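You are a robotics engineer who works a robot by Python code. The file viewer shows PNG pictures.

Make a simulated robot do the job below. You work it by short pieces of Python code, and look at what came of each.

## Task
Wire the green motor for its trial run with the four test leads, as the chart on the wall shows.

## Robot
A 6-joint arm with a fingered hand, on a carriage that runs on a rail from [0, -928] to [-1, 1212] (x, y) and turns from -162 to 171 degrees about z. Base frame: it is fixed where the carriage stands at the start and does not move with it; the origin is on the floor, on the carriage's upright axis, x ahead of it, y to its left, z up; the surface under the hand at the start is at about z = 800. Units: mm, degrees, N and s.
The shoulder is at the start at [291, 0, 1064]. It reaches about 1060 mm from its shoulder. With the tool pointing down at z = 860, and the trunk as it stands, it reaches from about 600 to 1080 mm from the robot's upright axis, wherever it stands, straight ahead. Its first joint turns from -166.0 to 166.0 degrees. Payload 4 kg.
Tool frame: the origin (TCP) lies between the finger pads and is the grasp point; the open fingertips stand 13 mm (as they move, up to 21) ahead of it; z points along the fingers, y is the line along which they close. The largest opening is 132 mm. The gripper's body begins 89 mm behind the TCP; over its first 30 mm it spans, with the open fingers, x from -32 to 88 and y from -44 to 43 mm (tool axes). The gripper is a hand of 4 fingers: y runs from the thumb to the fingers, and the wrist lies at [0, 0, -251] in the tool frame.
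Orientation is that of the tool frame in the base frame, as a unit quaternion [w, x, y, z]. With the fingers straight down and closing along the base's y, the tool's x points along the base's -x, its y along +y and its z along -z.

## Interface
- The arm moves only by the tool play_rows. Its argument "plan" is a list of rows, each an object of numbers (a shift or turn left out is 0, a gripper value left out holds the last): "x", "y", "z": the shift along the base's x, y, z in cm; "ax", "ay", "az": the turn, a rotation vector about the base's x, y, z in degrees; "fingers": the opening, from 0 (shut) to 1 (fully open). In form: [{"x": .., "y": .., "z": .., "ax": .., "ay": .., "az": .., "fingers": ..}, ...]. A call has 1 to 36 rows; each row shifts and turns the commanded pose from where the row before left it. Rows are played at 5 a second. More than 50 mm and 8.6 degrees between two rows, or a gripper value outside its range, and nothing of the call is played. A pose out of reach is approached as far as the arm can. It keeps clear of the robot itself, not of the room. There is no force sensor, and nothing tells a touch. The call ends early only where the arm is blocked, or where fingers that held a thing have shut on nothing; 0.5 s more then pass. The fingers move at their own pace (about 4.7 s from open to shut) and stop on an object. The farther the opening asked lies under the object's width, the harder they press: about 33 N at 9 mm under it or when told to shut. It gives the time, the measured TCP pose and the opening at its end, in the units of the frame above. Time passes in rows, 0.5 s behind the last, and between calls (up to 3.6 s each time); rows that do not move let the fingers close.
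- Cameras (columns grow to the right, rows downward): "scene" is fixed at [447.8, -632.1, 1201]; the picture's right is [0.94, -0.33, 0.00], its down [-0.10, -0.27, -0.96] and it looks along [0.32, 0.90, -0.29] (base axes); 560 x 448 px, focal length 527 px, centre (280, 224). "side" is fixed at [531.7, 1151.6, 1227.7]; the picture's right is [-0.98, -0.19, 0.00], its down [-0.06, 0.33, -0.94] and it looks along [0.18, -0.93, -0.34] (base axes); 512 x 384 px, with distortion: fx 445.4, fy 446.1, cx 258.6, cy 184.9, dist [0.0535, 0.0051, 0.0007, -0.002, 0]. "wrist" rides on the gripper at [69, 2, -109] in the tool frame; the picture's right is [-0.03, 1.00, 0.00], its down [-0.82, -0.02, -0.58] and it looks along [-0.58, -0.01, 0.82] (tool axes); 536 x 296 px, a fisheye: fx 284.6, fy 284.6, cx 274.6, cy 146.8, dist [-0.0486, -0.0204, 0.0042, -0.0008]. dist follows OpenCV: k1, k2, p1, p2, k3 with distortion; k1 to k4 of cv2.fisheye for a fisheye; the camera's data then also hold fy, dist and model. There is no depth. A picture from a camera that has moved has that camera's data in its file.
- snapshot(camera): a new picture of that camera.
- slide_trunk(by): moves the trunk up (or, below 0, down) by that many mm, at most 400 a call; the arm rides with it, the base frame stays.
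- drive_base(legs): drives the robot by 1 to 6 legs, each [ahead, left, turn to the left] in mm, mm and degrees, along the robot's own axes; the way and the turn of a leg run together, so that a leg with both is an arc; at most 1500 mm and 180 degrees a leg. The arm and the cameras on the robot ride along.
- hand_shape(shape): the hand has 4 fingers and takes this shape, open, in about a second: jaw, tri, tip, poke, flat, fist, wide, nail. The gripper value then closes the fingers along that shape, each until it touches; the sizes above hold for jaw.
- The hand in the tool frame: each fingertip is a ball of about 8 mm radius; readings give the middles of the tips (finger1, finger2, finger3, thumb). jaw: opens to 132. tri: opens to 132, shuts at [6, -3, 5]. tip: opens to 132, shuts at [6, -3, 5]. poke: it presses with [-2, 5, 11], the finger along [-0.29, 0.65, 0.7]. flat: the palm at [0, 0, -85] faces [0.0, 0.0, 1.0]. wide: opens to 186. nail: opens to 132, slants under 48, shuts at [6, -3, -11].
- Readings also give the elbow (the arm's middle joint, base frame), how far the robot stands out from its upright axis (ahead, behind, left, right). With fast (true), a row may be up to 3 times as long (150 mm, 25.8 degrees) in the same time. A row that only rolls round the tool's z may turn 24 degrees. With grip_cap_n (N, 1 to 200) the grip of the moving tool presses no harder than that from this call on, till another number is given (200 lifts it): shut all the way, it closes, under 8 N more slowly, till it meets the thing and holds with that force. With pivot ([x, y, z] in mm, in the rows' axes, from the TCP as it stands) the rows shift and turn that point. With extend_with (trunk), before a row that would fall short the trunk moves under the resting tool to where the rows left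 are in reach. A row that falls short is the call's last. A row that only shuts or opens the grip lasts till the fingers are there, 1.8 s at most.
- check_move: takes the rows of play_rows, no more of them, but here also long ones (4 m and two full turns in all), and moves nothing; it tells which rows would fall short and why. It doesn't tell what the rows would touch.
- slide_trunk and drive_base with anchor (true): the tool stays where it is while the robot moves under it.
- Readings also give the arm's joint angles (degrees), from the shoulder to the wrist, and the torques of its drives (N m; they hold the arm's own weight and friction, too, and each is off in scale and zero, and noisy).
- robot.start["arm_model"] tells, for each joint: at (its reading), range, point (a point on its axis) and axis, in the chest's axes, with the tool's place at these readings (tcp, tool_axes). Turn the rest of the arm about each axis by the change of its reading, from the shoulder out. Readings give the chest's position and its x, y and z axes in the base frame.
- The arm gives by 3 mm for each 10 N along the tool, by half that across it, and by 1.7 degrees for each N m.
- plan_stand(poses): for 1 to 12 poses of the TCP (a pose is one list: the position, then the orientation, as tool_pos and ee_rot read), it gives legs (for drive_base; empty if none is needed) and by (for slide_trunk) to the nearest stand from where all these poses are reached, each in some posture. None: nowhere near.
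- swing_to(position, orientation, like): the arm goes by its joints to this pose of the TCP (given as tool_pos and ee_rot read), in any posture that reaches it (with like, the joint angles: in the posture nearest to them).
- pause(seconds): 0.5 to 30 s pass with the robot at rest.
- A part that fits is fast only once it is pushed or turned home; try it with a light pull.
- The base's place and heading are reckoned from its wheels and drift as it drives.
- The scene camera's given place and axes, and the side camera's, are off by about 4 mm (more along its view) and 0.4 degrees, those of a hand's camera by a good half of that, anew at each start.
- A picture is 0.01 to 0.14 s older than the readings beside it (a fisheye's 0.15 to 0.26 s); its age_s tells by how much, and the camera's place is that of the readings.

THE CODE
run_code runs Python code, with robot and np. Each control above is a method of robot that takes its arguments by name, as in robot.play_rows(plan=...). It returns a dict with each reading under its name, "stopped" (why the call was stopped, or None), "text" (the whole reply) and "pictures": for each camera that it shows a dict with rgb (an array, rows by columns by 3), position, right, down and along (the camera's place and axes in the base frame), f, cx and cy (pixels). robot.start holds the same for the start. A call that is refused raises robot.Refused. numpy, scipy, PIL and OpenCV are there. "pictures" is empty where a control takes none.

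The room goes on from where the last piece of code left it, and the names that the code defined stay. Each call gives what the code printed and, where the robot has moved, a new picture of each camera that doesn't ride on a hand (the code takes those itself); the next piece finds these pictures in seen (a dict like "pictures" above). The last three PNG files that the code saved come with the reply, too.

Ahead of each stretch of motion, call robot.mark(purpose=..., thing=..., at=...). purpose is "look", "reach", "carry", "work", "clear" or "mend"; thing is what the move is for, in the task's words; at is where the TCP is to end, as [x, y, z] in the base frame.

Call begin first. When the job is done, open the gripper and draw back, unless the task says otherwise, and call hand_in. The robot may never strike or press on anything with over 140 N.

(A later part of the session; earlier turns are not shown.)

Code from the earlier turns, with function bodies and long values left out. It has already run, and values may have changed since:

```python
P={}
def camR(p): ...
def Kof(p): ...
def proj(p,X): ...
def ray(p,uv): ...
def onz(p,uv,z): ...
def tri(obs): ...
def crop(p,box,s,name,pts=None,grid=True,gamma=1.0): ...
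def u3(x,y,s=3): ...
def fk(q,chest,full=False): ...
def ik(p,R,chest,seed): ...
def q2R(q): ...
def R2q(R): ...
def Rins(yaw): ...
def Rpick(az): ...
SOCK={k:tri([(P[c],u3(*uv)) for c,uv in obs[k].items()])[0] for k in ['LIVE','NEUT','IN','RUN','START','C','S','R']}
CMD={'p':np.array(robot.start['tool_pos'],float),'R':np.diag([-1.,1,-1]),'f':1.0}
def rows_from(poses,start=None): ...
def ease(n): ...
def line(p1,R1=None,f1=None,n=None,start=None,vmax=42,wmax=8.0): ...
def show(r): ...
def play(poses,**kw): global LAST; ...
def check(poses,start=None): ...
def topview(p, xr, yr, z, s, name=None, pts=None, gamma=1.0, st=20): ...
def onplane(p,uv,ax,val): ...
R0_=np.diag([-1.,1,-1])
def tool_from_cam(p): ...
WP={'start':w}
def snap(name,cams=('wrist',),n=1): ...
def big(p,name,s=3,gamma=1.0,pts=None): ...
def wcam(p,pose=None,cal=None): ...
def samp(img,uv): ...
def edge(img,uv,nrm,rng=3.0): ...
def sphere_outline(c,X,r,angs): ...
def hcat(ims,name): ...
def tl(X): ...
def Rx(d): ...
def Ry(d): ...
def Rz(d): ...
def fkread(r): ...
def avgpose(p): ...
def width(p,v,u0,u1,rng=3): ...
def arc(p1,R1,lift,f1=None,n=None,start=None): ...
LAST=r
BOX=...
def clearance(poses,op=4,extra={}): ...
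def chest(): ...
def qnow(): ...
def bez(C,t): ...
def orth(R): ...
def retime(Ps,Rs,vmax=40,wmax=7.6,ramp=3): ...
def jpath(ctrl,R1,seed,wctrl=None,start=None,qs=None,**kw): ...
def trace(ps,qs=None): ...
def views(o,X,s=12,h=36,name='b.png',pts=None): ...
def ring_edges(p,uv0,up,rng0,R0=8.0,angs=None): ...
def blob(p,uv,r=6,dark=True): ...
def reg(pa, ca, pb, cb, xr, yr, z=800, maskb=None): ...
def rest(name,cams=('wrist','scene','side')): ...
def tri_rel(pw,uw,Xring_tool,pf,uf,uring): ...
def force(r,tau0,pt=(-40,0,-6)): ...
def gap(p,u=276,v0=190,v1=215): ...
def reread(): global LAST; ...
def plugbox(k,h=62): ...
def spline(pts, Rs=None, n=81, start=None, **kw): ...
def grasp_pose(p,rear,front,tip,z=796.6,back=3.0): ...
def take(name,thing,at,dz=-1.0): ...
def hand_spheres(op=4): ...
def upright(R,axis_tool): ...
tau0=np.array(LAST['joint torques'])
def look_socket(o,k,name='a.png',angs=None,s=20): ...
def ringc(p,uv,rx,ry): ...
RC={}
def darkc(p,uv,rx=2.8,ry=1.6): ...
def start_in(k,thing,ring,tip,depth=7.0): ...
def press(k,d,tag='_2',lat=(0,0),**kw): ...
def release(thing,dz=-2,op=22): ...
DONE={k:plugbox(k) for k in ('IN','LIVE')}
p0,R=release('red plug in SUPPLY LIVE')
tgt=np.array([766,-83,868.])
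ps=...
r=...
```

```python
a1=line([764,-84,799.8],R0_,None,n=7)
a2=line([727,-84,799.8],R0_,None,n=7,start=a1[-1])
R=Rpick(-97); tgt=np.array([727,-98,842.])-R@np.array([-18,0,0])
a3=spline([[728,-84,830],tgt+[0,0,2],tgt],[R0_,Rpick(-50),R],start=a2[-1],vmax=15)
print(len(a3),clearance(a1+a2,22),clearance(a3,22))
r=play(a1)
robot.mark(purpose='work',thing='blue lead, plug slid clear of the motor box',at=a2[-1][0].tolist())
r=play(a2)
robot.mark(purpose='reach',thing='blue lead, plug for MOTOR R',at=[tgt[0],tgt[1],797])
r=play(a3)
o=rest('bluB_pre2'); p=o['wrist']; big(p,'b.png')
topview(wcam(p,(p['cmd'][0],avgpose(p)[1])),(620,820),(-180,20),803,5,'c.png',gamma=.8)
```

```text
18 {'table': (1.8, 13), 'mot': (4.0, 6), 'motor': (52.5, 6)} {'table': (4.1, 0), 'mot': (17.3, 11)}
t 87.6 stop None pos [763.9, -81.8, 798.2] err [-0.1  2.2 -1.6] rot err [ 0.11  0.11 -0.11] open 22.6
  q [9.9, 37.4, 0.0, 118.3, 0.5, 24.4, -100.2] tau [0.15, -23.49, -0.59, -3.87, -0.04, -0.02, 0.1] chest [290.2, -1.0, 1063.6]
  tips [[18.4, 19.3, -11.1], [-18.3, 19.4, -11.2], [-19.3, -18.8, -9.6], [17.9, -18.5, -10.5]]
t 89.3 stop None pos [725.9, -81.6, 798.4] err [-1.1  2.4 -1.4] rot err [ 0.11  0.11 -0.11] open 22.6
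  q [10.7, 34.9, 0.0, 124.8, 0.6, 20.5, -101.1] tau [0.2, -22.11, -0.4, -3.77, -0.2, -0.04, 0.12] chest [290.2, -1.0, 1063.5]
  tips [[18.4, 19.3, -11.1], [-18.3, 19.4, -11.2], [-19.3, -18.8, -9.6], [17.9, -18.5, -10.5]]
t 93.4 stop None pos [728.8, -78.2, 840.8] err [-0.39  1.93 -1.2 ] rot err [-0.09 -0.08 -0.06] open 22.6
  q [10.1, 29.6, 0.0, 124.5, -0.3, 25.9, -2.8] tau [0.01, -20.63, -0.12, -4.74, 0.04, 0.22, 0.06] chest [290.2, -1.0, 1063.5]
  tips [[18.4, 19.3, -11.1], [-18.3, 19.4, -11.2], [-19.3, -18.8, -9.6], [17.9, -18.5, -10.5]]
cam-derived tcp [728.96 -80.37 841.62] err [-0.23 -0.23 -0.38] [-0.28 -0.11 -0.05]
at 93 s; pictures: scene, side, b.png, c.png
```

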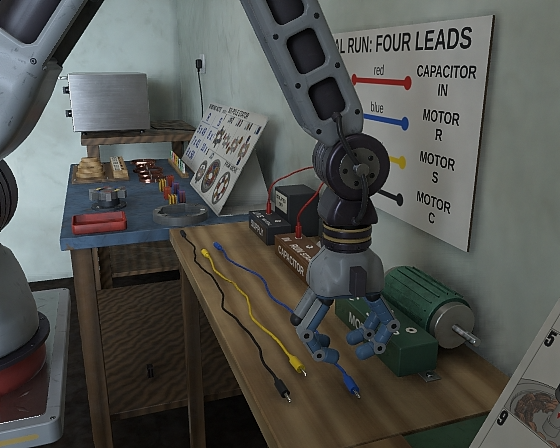

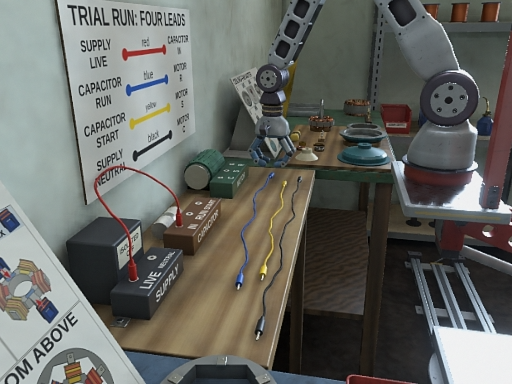

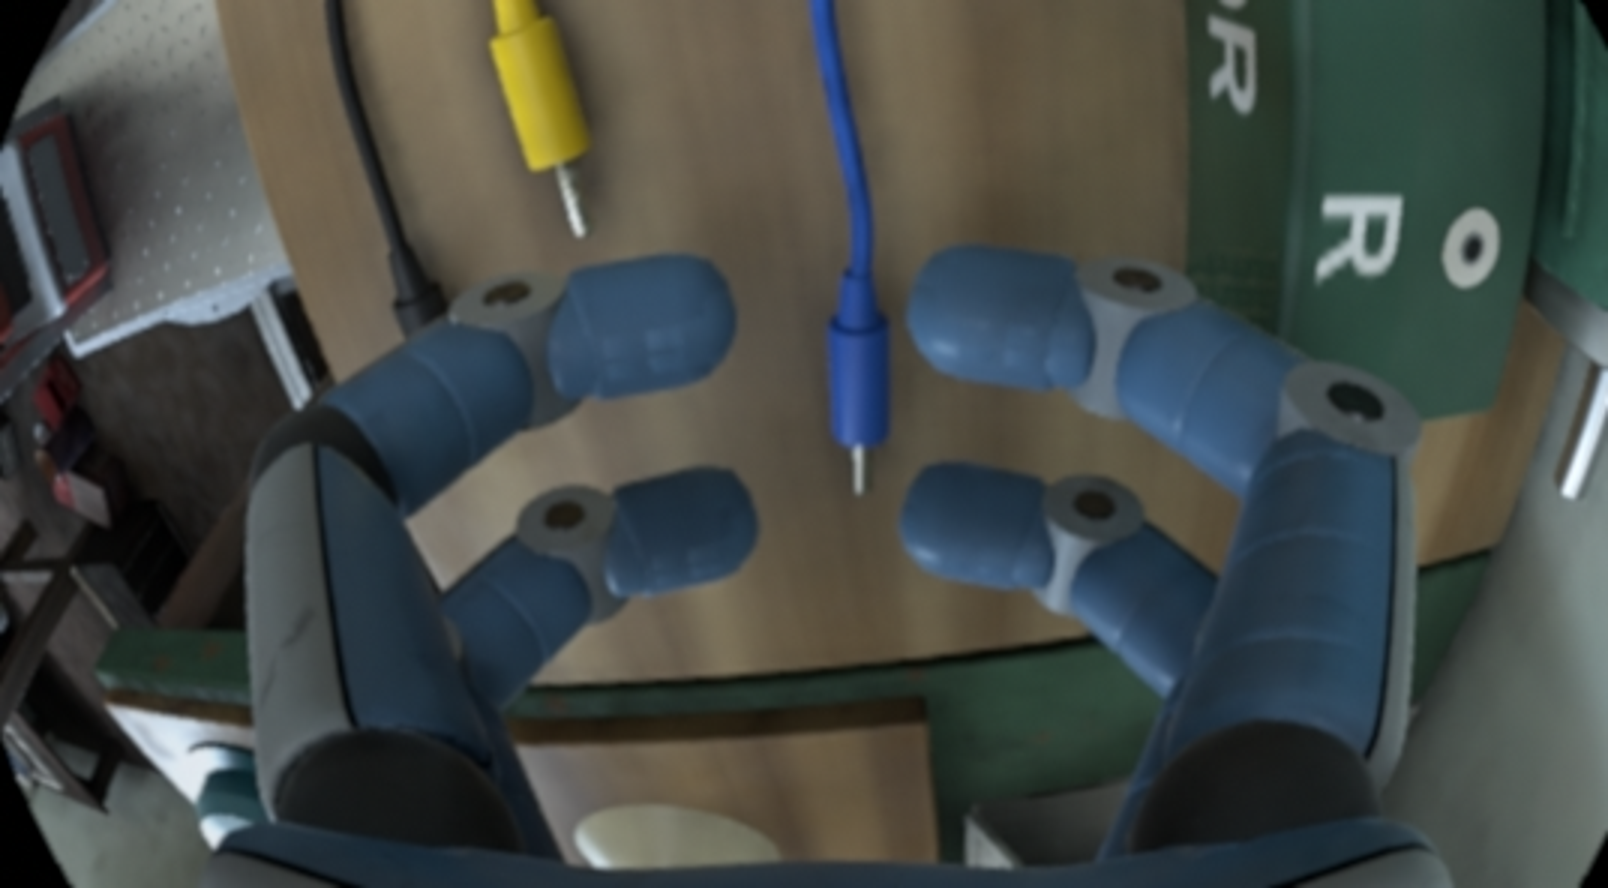

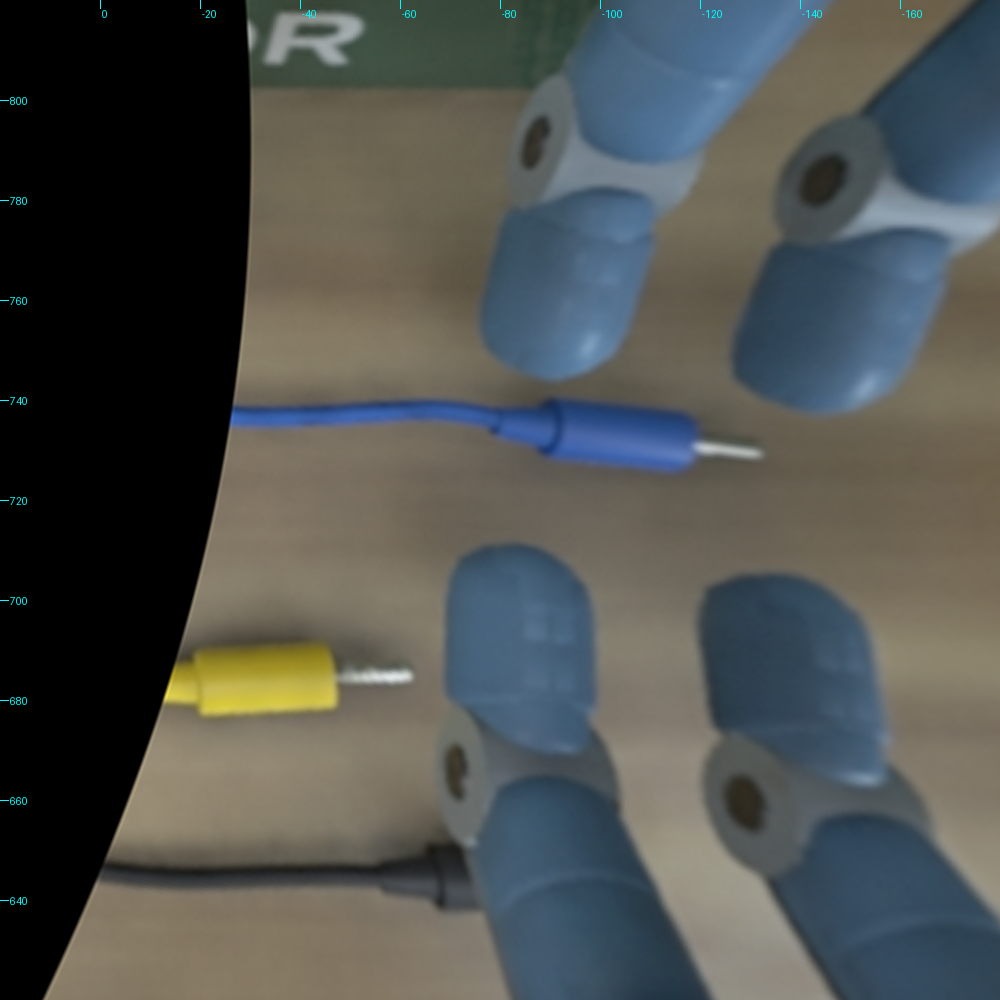

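```python
BOX['mot']=([802,-101,800],[861,96,845])
tgt,R=grasp_pose(WP['bluB_pre2'],(859,320),(860,439),(859,494),z=797.2)
tgt=tgt-R[:,1]*0.8
ps=line(tgt,R,17/132,n=7); print(clearance(ps,17))
tauf=np.array(LAST['joint torques'])
r=play(ps); o=rest('bluB_down'); reread(); print('F',force(LAST,tauf,(0,0,0)))
hcat([crop(o['wrist'],(200,50,350,240),6,None,gamma=.8),crop(o['scene'],(285,315,415,410),7,None,gamma=.8)],'a.png')
```

```text
plug [734.93 -87.8  805.6 ] [ 731.58 -115.57  805.6 ] [ 729.53 -130.21  805.6 ] az -97.25056777931684 tgt [735.9  -80.85 797.2 ]
{'table': (-0.8, 6), 'mot': (-3.5, 6), 'motor': (56.5, 6)}
t 95.0 stop None pos [736.1, -78.9, 796.0] err [ 0.99  1.85 -1.2 ] rot err [-0.16  0.01  0.19] open 16.3
  q [9.9, 35.7, 0.0, 123.5, -0.3, 20.8, -2.7] tau [-0.55, -19.44, -0.53, -3.72, 0.03, -0.13, 0.03] chest [290.0, -1.0, 1063.6]
  tips [[18.0, 15.9, -10.7], [-17.6, 16.0, -10.8], [-17.9, -15.7, -11.4], [18.1, -17.0, -10.8]]
cam-derived tcp [734.05 -80.74 796.97] err [-1.06  0.02 -0.23] [-0.15 -0.04  0.31]
F [-0.32 -1.8  -3.28]
at 96 s; pictures: scene, side, a.png
```

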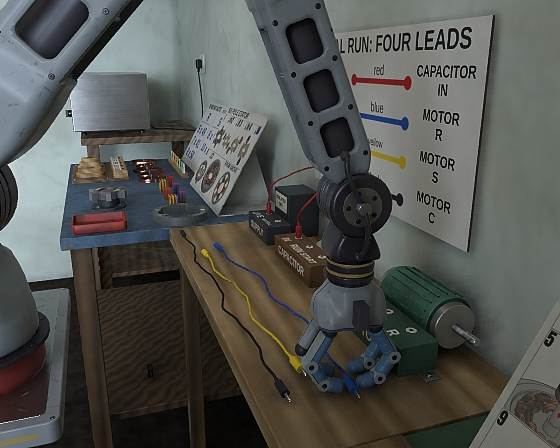

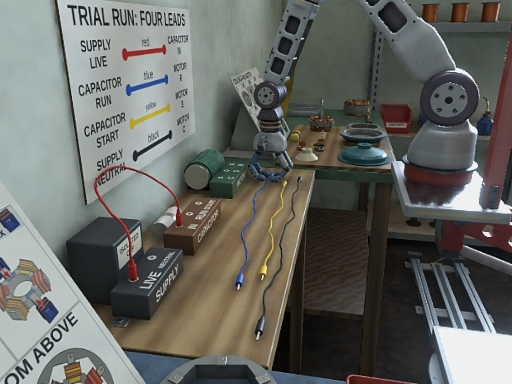

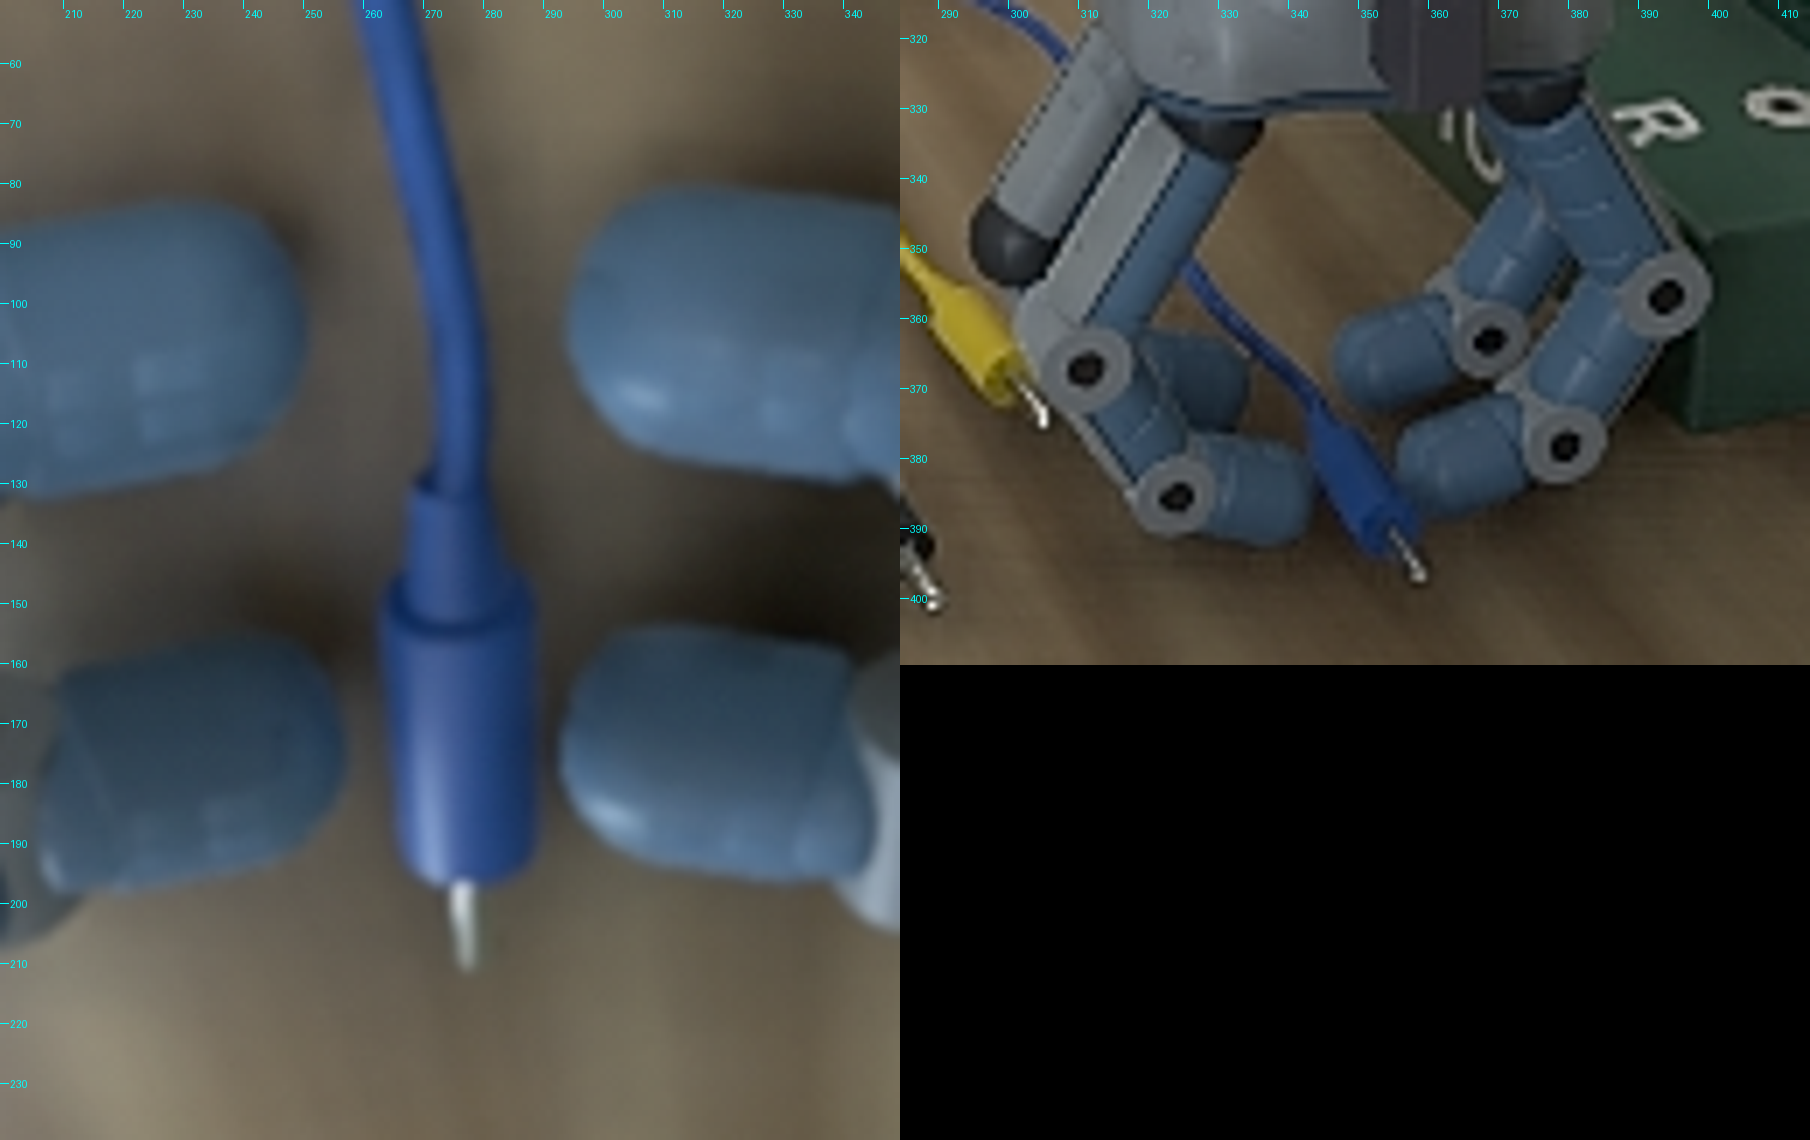

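```python
o=take('bluB','blue lead, plug for MOTOR R',[849,-65,876],dz=-0.8)
for nm,u in [('bluB_pre',(920,621)),('bluB_pre2',(1471,247))]:
    p=WP[nm];print(onz(wcam(p,avgpose(p)),u3(*u),845))
TIP=np.array([-49.3,0.4,-5.6])
BOX['motor']=([864,-80,800],[945,78,888])
R1=Rins(-20); pre=np.array([844.5,-63,845+9])-R1@TIP
ps=jpath([[740,-85,900],[810,-85,965],pre+[0,0,45],pre],R1,[-3,55,140,23,-100,90],wctrl=[[0,.15,.3],[.3,.85,.9]]); print(len(ps),clearance(ps)); trace(ps); check(ps)
```

```text
t 97.6 stop None pos [736.9, -79.0, 796.2] err [ 1.79  1.75 -0.2 ] rot err [-0.01 -0.16  0.19] open 3.1
  q [10.0, 35.7, 0.0, 123.4, 0.0, 20.8, -2.9] tau [-1.41, -20.1, 0.15, -2.15, -0.08, 0.29, 0.14] chest [290.1, -1.0, 1063.6]
  tips [[17.5, 8.3, -11.0], [-17.3, 11.4, -11.4], [-17.9, -10.1, -11.1], [17.5, -8.7, -10.9]]
cam-derived tcp [736.3  -80.11 796.74] err [1.19 0.64 0.34] [ 0.02 -0.21  0.24]
t 99.2 stop None pos [734.2, -78.3, 823.1] err [-0.91  2.45 -1.3 ] rot err [-0.16  0.01  0.19] open 2.7
  q [10.0, 32.2, 0.0, 123.6, -0.3, 24.1, -2.7] tau [-0.42, -22.04, -0.11, -4.86, 0.02, 0.0, 0.28] chest [290.3, -1.0, 1063.5]
  tips [[17.5, 8.3, -11.0], [-17.3, 11.4, -11.4], [-17.9, -10.1, -11.1], [17.5, -8.7, -10.9]]
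cam-derived tcp [734.65 -80.01 823.05] err [-0.46  0.74 -1.35] [-0.14 -0.06  0.28]
[842.19 -61.09 845.  ]
[842.21 -62.15 845.  ]
q [ 10.16  32.13 123.34  -0.    24.52  -2.91] -> [  -3.96   54.2   138.41   24.48 -101.52   95.2 ] 0.0
qmin [  -3.96   18.48  123.34   -0.   -101.52   -2.91] qmax [ 10.25  54.2  146.44  24.48  24.52  95.2 ]
22 {'table': (26.4, 0), 'mot': (8.3, 21), 'motor': (8.5, 21)}
[735. -81. 827.] [ 10.  32. 124.   0.  24.  -2.] 0.0 z [ 0.01 -0.   -1.  ] x [ 0.14  0.99 -0.  ]
[736. -81. 836.] [ 10.  30. 125.   0.  22.   1.] 0.0 z [ 0.05 -0.01 -1.  ] x [0.19 0.98 0.  ]
[739. -82. 849.] [ 10.  27. 127.   0.  18.   5.] 0.0 z [ 0.12 -0.02 -0.99] x [0.26 0.96 0.01]
[744. -82. 862.] [ 10.  25. 130.   0.  14.  10.] 0.0 z [ 0.19 -0.03 -0.98] x [0.35 0.94 0.04]
[749. -83. 874.] [ 10.  23. 132.   1.   9.  15.] 0.0 z [ 0.27 -0.05 -0.96] x [0.42 0.9  0.08]
[754. -83. 885.] [ 10.  21. 135.   1.   4.  20.] 0.0 z [ 0.35 -0.06 -0.93] x [0.49 0.86 0.13]
[760. -83. 894.] [ 10.  20. 137.   1.  -2.  25.] 0.0 z [ 0.43 -0.07 -0.9 ] x [0.55 0.82 0.19]
[767. -82. 903.] [ 10.  19. 139.   2.  -8.  30.] 0.0 z [ 0.5  -0.09 -0.86] x [0.59 0.76 0.26]
[773. -82. 911.] [  9.  19. 140.   3. -14.  35.] 0.0 z [ 0.56 -0.1  -0.82] x [0.62 0.71 0.34]
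[780. -81. 918.] [  9.  19. 142.   3. -20.  40.] 0.0 z [ 0.63 -0.12 -0.77] x [0.64 0.65 0.42]
[788. -80. 924.] [  8.  19. 143.   4. -27.  45.] 0.0 z [ 0.68 -0.13 -0.72] x [0.64 0.58 0.5 ]
[795. -79. 929.] [  7.  20. 144.   5. -33.  50.] 0.0 z [ 0.74 -0.15 -0.66] x [0.63 0.51 0.59]
[802. -78. 933.] [  7.  22. 145.   6. -40.  55.] 0.0 z [ 0.78 -0.16 -0.6 ] x [0.6  0.44 0.67]
[810. -77. 936.] [  6.  24. 146.   7. -48.  60.] 0.0 z [ 0.83 -0.18 -0.54] x [0.56 0.37 0.74]
[817. -75. 938.] [  5.  27. 146.   9. -55.  66.] 0.0 z [ 0.86 -0.19 -0.47] x [0.51 0.29 0.81]
[824. -73. 938.] [  3.  30. 146.  10. -63.  71.] 0.0 z [ 0.89 -0.21 -0.4 ] x [0.44 0.22 0.87]
[832. -71. 937.] [  2.  34. 146.  12. -71.  76.] 0.0 z [ 0.92 -0.23 -0.32] x [0.36 0.15 0.92]
[838. -69. 933.] [  1.  39. 145.  14. -80.  82.] 0.0 z [ 0.94 -0.26 -0.24] x [0.27 0.09 0.96]
[844. -67. 926.] [ -1.  44. 143.  17. -88.  87.] 0.0 z [ 0.95 -0.28 -0.15] x [0.16 0.04 0.99]
[848. -65. 917.] [ -2.  49. 141.  21. -96.  92.] 0.0 z [ 0.95 -0.31 -0.07] x [0.07 0.01 1.  ]
[850. -65. 907.] [  -4.   53.  139.   23. -100.   94.] 0.0 z [ 0.94 -0.33 -0.02] x [ 0.02 -0.    1.  ]
[850. -65. 903.] [  -4.   54.  138.   24. -102.   95.] 0.0 z [ 0.94 -0.34 -0.  ] x [ 0. -0.  1.]
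every row is in reach
fingertips at the last pose, as now bent (base frame): [[837.0, -66.0, 920.0], [836.0, -70.0, 884.0], [843.0, -48.0, 884.0], [843.0, -51.0, 920.0]]
at 99 s; pictures: scene, side, a.png
```

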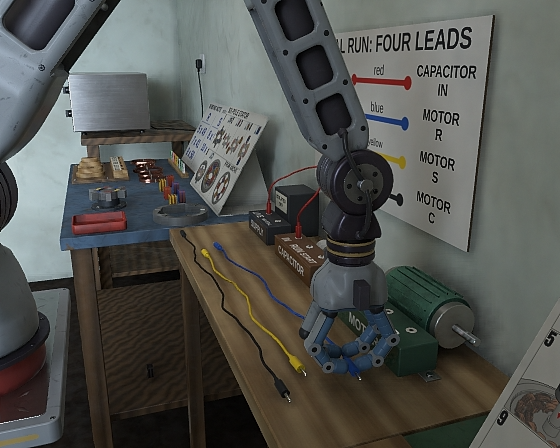

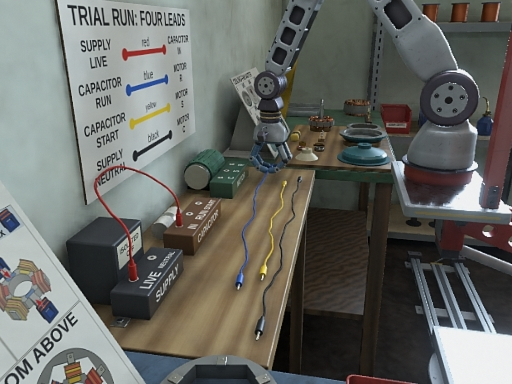

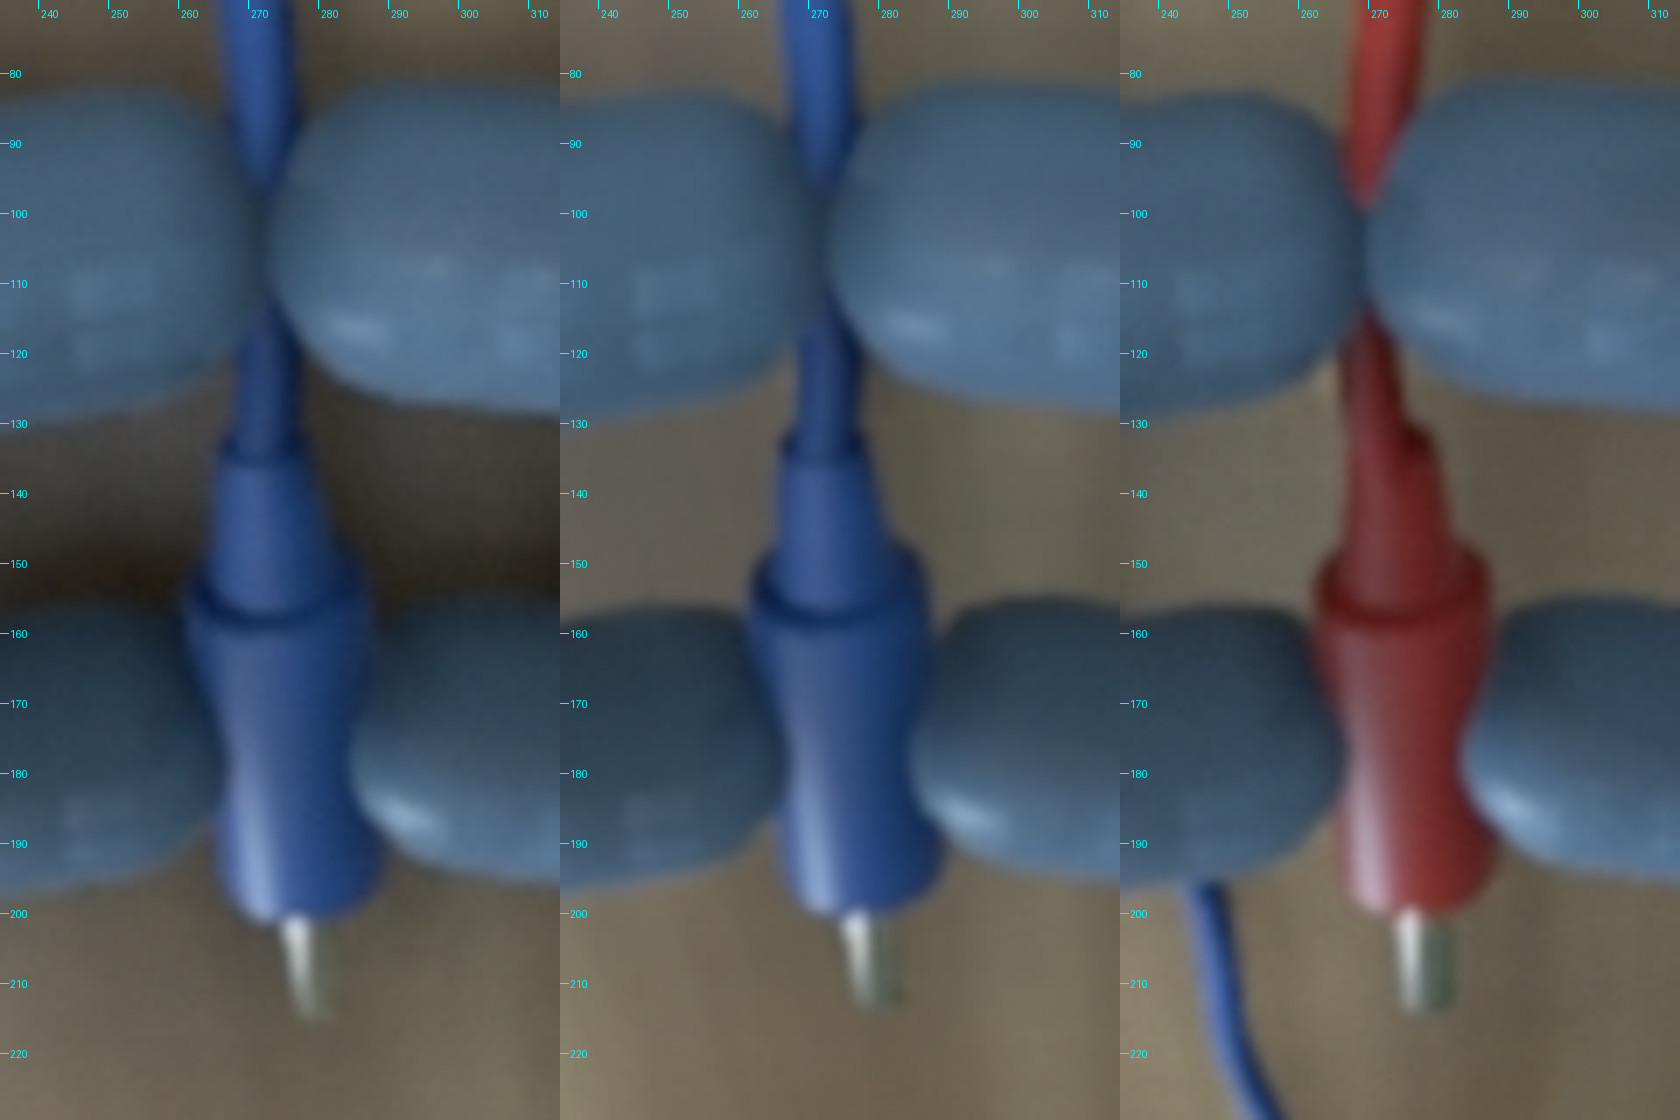

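```python
def inhand(p,tip,rear,z=-5.7):
    c=wcam(p); t_=onplane(c,tip,2,z); r_=onplane(c,rear,2,z-0.8); print('tip',t_,'rear',r_); return t_,t_-r_
TIP,AX=inhand(WP['bluB_lift'],(279.0,213),(274.3,152.5))
R1=upright(Rins(-20),AX); pre=np.array([844.5,-63,845+9])-R1@TIP
ps=jpath([[750,-100,895],[835,-130,965],pre+[0,0,50],pre],R1,[-3,55,140,23,-100,90],wctrl=[[0,.12,.3],[.3,.8,.9]]); print(len(ps),clearance(ps))
r=check(ps)
if 'every row is in reach' in r['text']:
    r=play([(p,R,0.0) for p,R,_ in ps],grip_cap_n=18); o=rest('R_pre'); reread(); tau0=np.array(LAST['joint torques'])
    Xi,Xh=look_socket(o,'R'); big(o['wrist'],'b.png'); crop(o['scene'],(360,275,440,355),12,'c.png',gamma=.7)
```

```text
tip [-49.95   1.34  -5.7 ] rear [-7.98 -0.13 -6.5 ]
q [ 10.16  32.13 123.34  -0.    24.52  -2.91] -> [ -3.74  53.29 138.7   24.09 -99.88  96.88] 0.0
qmin [ -3.74  19.7  123.34  -0.   -99.88  -2.91] qmax [ 11.56  53.29 144.37  24.09  24.52  96.88]
22 {'table': (26.2, 0), 'mot': (9.0, 21), 'motor': (7.9, 21)}
every row is in reach
fingertips at the last pose, as now bent (base frame): [[838.0, -68.0, 920.0], [837.0, -70.0, 884.0], [844.0, -49.0, 885.0], [844.0, -53.0, 921.0]]
t 104.3 stop None pos [851.7, -64.0, 902.0] err [ 1.09  1.66 -1.85] rot err [ 0.04  0.08 -0.12] open 0.9
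  q [-3.9, 53.7, 0.0, 138.7, 24.4, -100.1, 97.0] tau [-0.98, -25.01, -0.03, -0.08, 0.16, -1.13, 0.23] chest [290.3, -1.0, 1063.5]
  tips [[17.4, 7.2, -11.0], [-17.6, 11.1, -11.9], [-17.5, -10.5, -12.0], [18.5, -6.0, -10.3]]
cam-derived tcp [849.91 -65.07 902.33] err [-0.7   0.59 -1.51] [ 0.    0.12 -0.07]
ring by size [-57.99  -0.01  -3.77] by height [-58.95  -0.02  -2.96] [276.84 219.67] 0.05
at 105 s; pictures: scene, side, a.png, b.png, c.png
```

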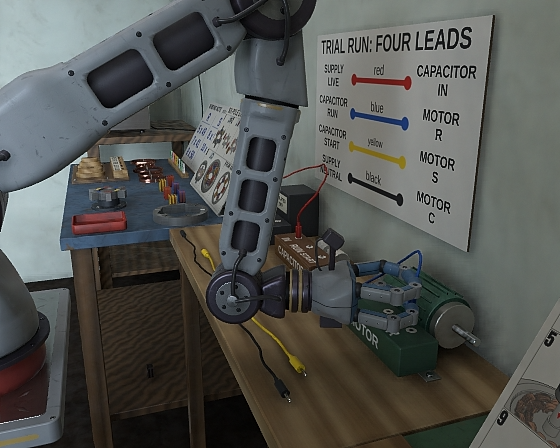

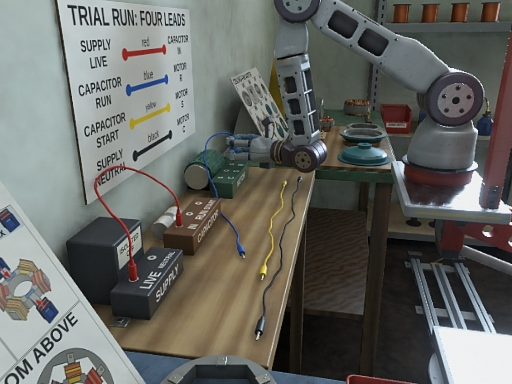

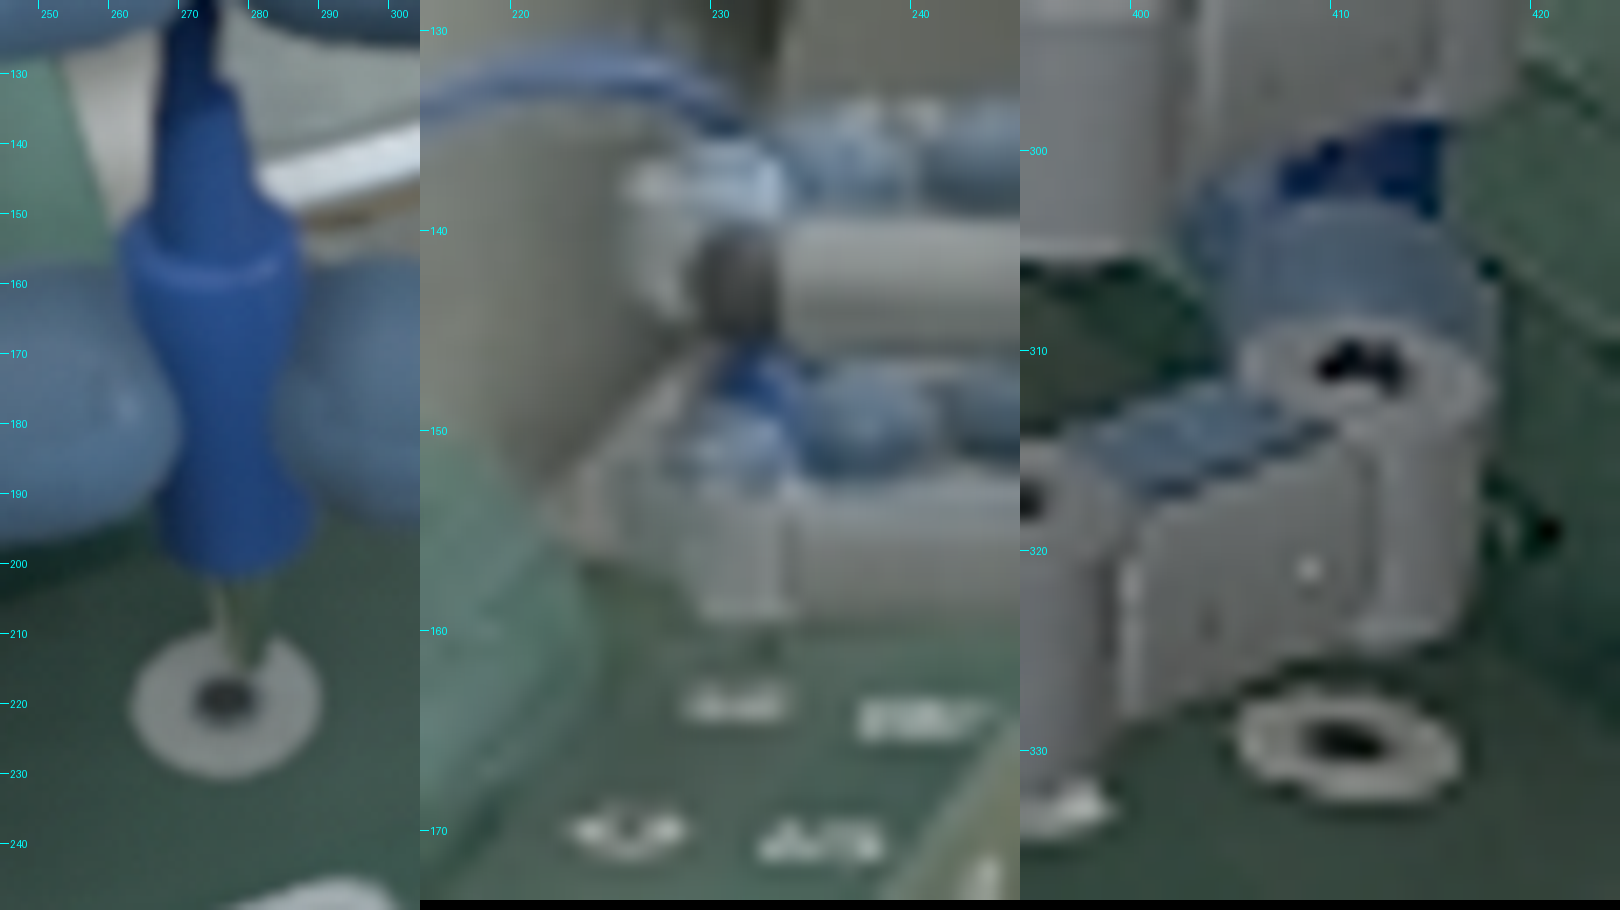

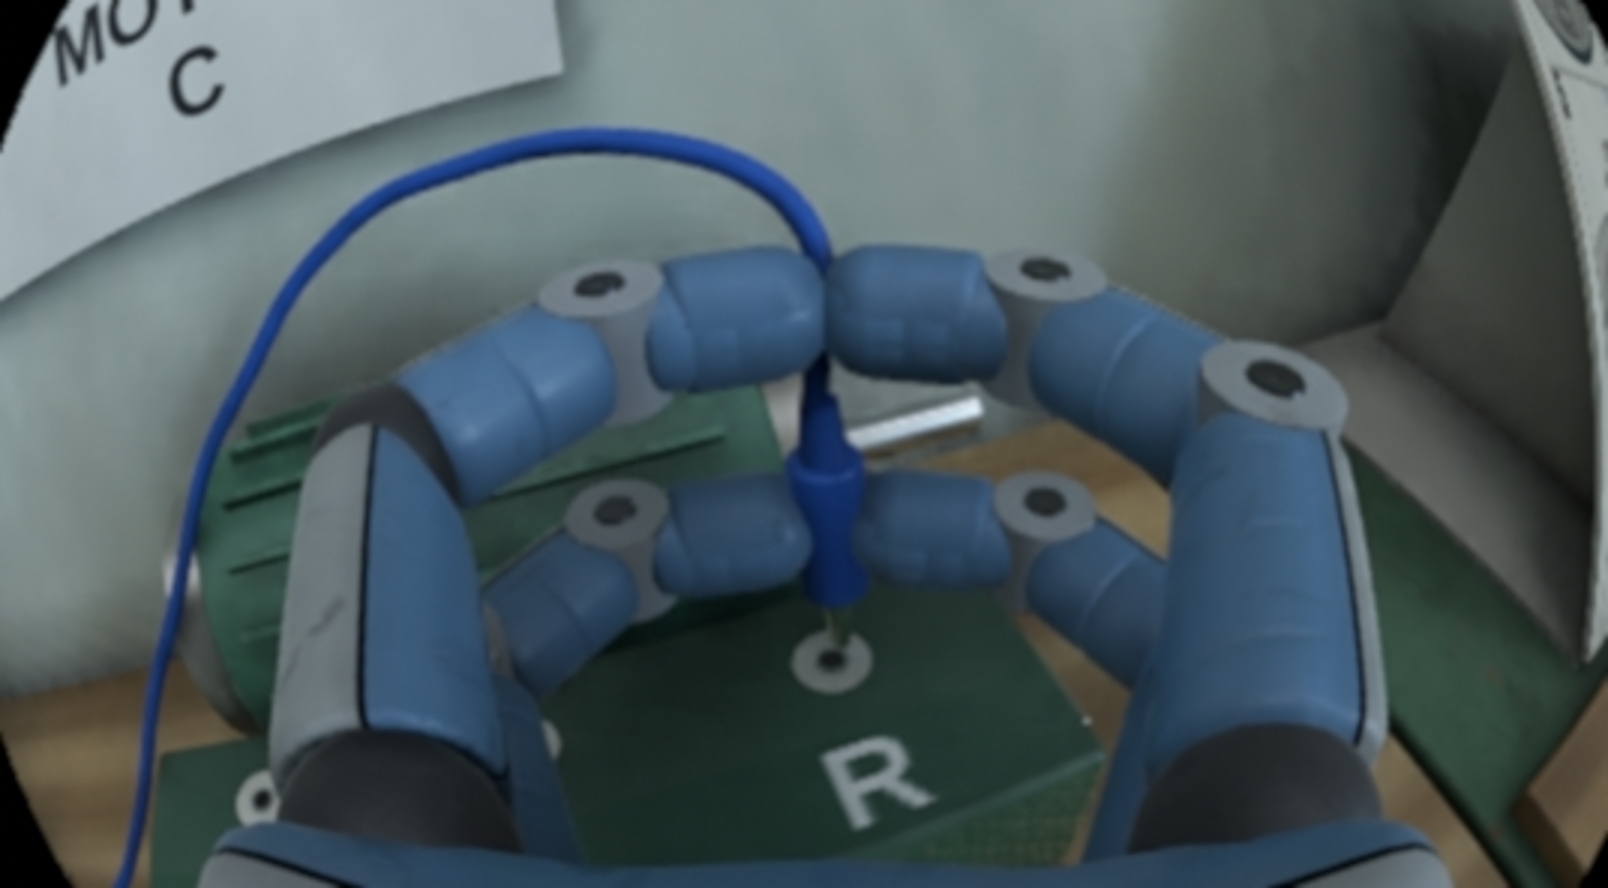

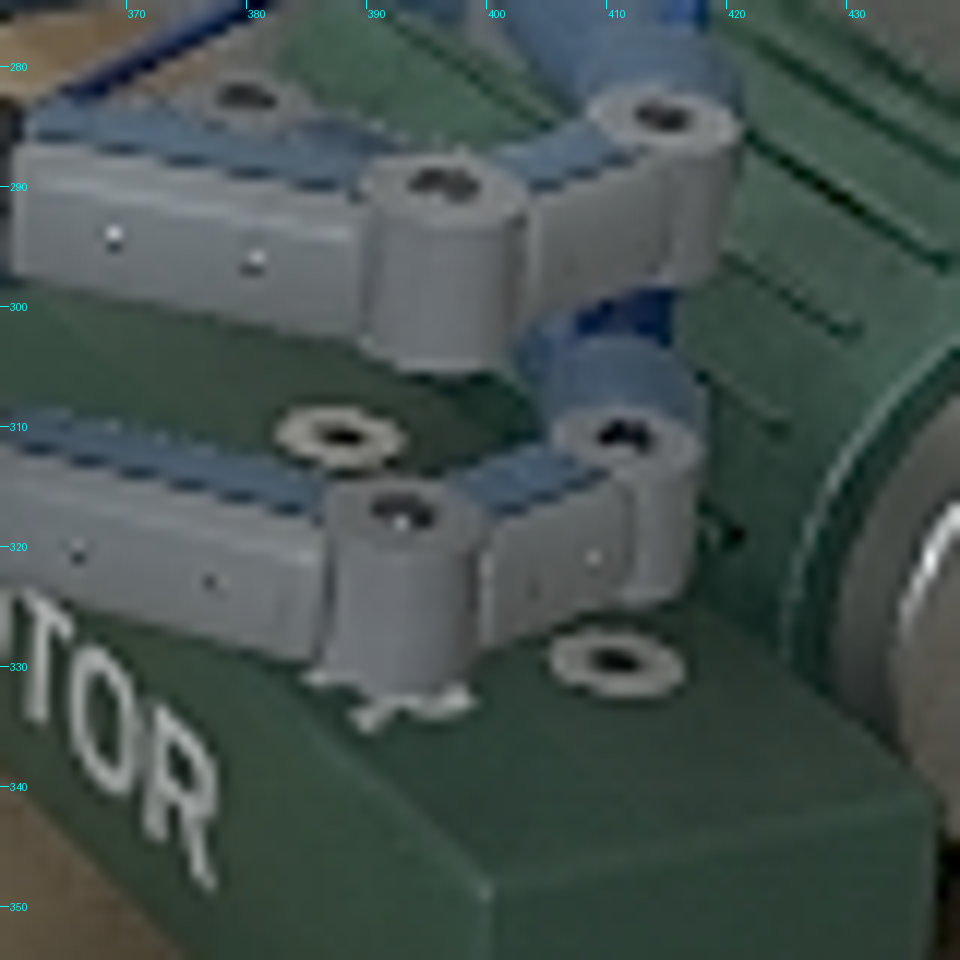

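```python
def ring_depth(nm,k,Xi,cam,uf,uw,ref=-13.5):
    p=WP[nm];u=darkc(WP[nm+'_'+cam],uf); c=wcam(p); uw=blob(p,u3(*uw),7); o_=c['position']
    f=lambda s:tri_rel(p,uw,o_+(Xi-o_)*s,P[cam],u,RC[cam,k])[0][2]-ref
    s=1-f(1)/((f(1.01)-f(1))/.01); X=o_+(Xi-o_)*s; print('screw',u,uw,tri_rel(p,uw,X,P[cam],u,RC[cam,k]),'ring',X); return X
Xs=ring_depth('R_pre','R',Xi,'scene',(411.5,310.8),(1044,502))
TIP,AX=inhand(WP['R_pre'],(279.4,214.5),(274.5,153.5),-6.0)
ring=(2*Xs+Xi+Xh)/4; print(ring)
if abs(Xs[2]-Xi[2])<1.5: o=start_in('R','blue plug into MOTOR R',ring,TIP)
```

```text
screw [411.68 310.76] [347.86 166.84] (array([-11.88,  32.81, -13.5 ]), [array([0.1, 0.2]), array([ 0.1, -0.1])]) ring [-59.42  -0.03  -2.56]
tip [-50.88   1.54  -6.  ] rear [-8.32 -0.05 -6.8 ]
[-58.94  -0.02  -2.96]
shift [ 3.34  0.74 -0.  ] height 8.060237504773209
t 106.7 stop None pos [854.3, -63.0, 889.5] err [0.35 1.91 0.71] rot err [0.04 0.08 0.04] open 0.4
  q [-4.1, 55.9, 0.0, 137.1, 24.6, -100.8, 97.3] tau [-1.68, -21.83, 0.45, 1.27, -0.06, -0.5, 0.24] chest [290.2, -1.0, 1063.6]
  tips [[17.4, 7.2, -11.0], [-17.6, 11.1, -11.9], [-17.5, -10.5, -12.0], [19.1, -6.8, -11.0]]
cam-derived tcp [853.22 -65.05 887.44] err [-0.73 -0.14 -1.35] [-0.14  0.16 -0.13]
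F [ 2.84  0.43 -0.28]
ring by size [-45.7    1.91  -5.77] by height [-43.89   1.91  -7.42] [279.95 207.93] 0.05
at 107 s; pictures: scene, side, a.png
```

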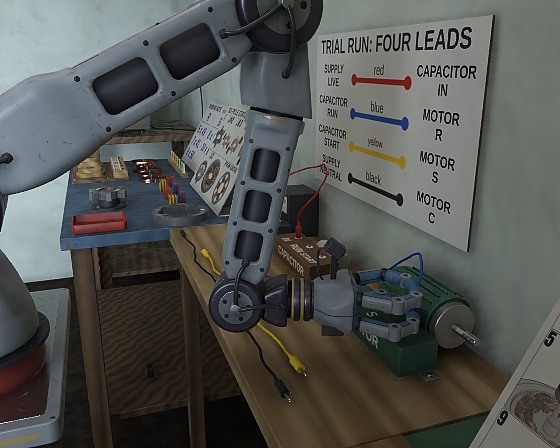

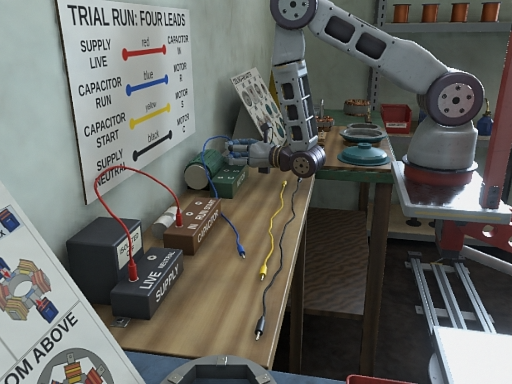

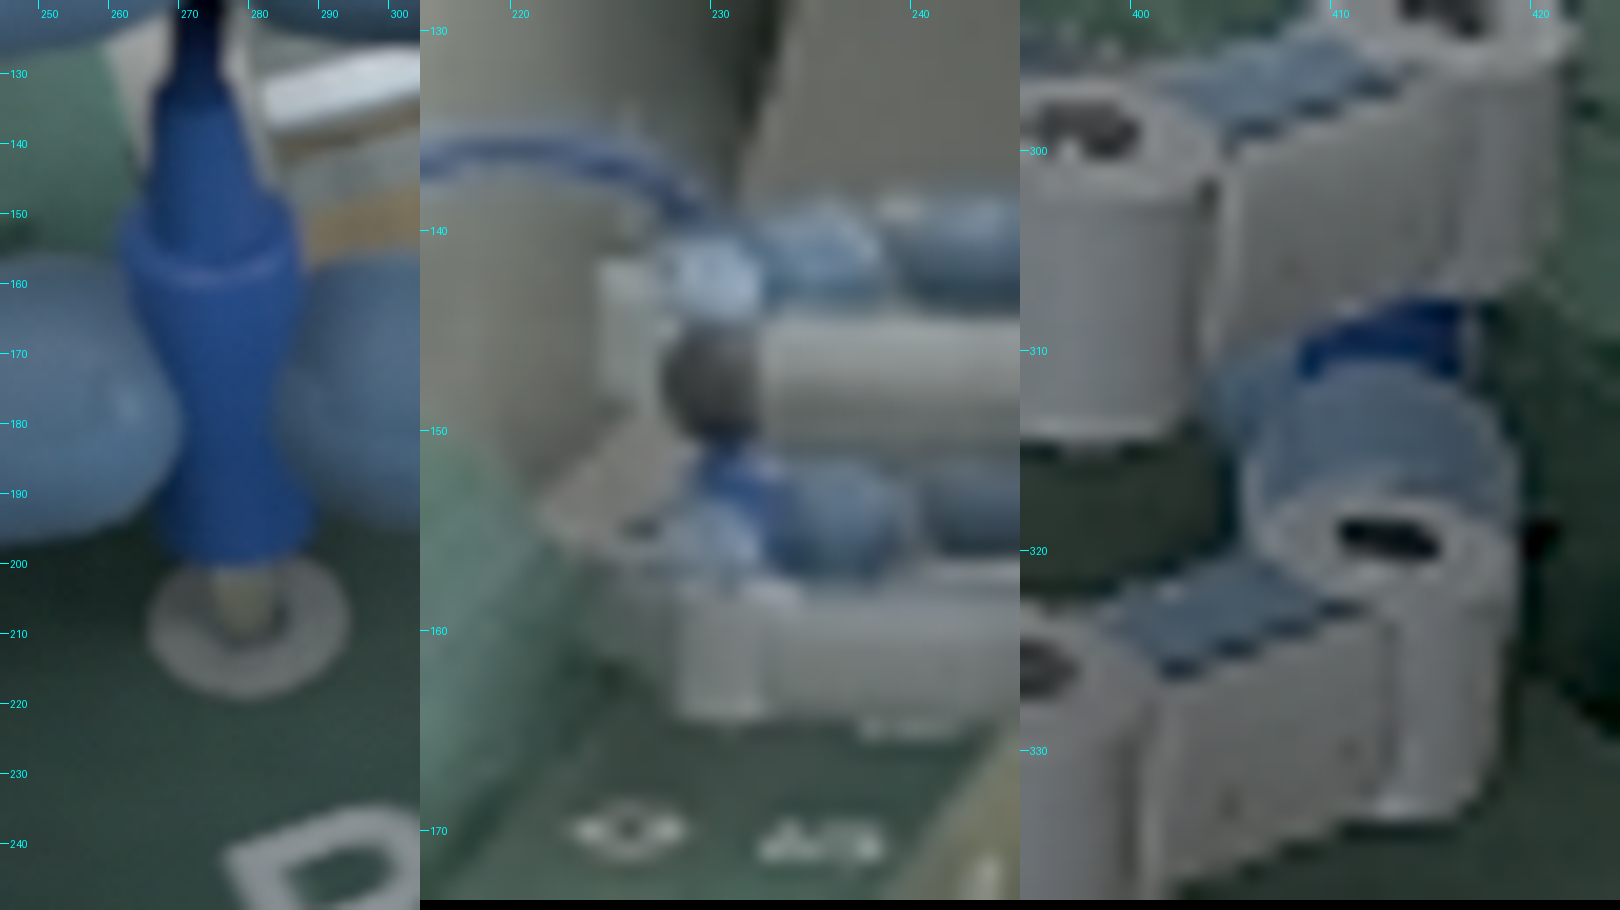

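```python
F=press('R',16,lat=(0.2,0),grip_cap_n=22)
```

```text
t 109.1 stop None pos [854.2, -63.5, 875.5] err [0.32 1.6  2.72] rot err [ 0.01 -0.08 -0.13] open 0.5
  q [-4.1, 58.0, 0.0, 136.1, 24.7, -101.8, 97.8] tau [-1.86, -14.97, -0.05, 1.25, -0.88, 2.32, 0.26] chest [290.8, -1.4, 1063.8]
  tips [[17.4, 7.2, -11.0], [-17.6, 11.1, -11.9], [-17.5, -10.5, -12.0], [19.1, -6.8, -11.0]]
cam-derived tcp [852.9  -64.62 875.05] err [-0.98  0.48  2.27] [-0.09  0.03 -0.09]
F [15.37  2.62 -2.08] edges [(199.3, 28.7), (202.8, 27.9)]
at 110 s; pictures: scene, side, a.png
```

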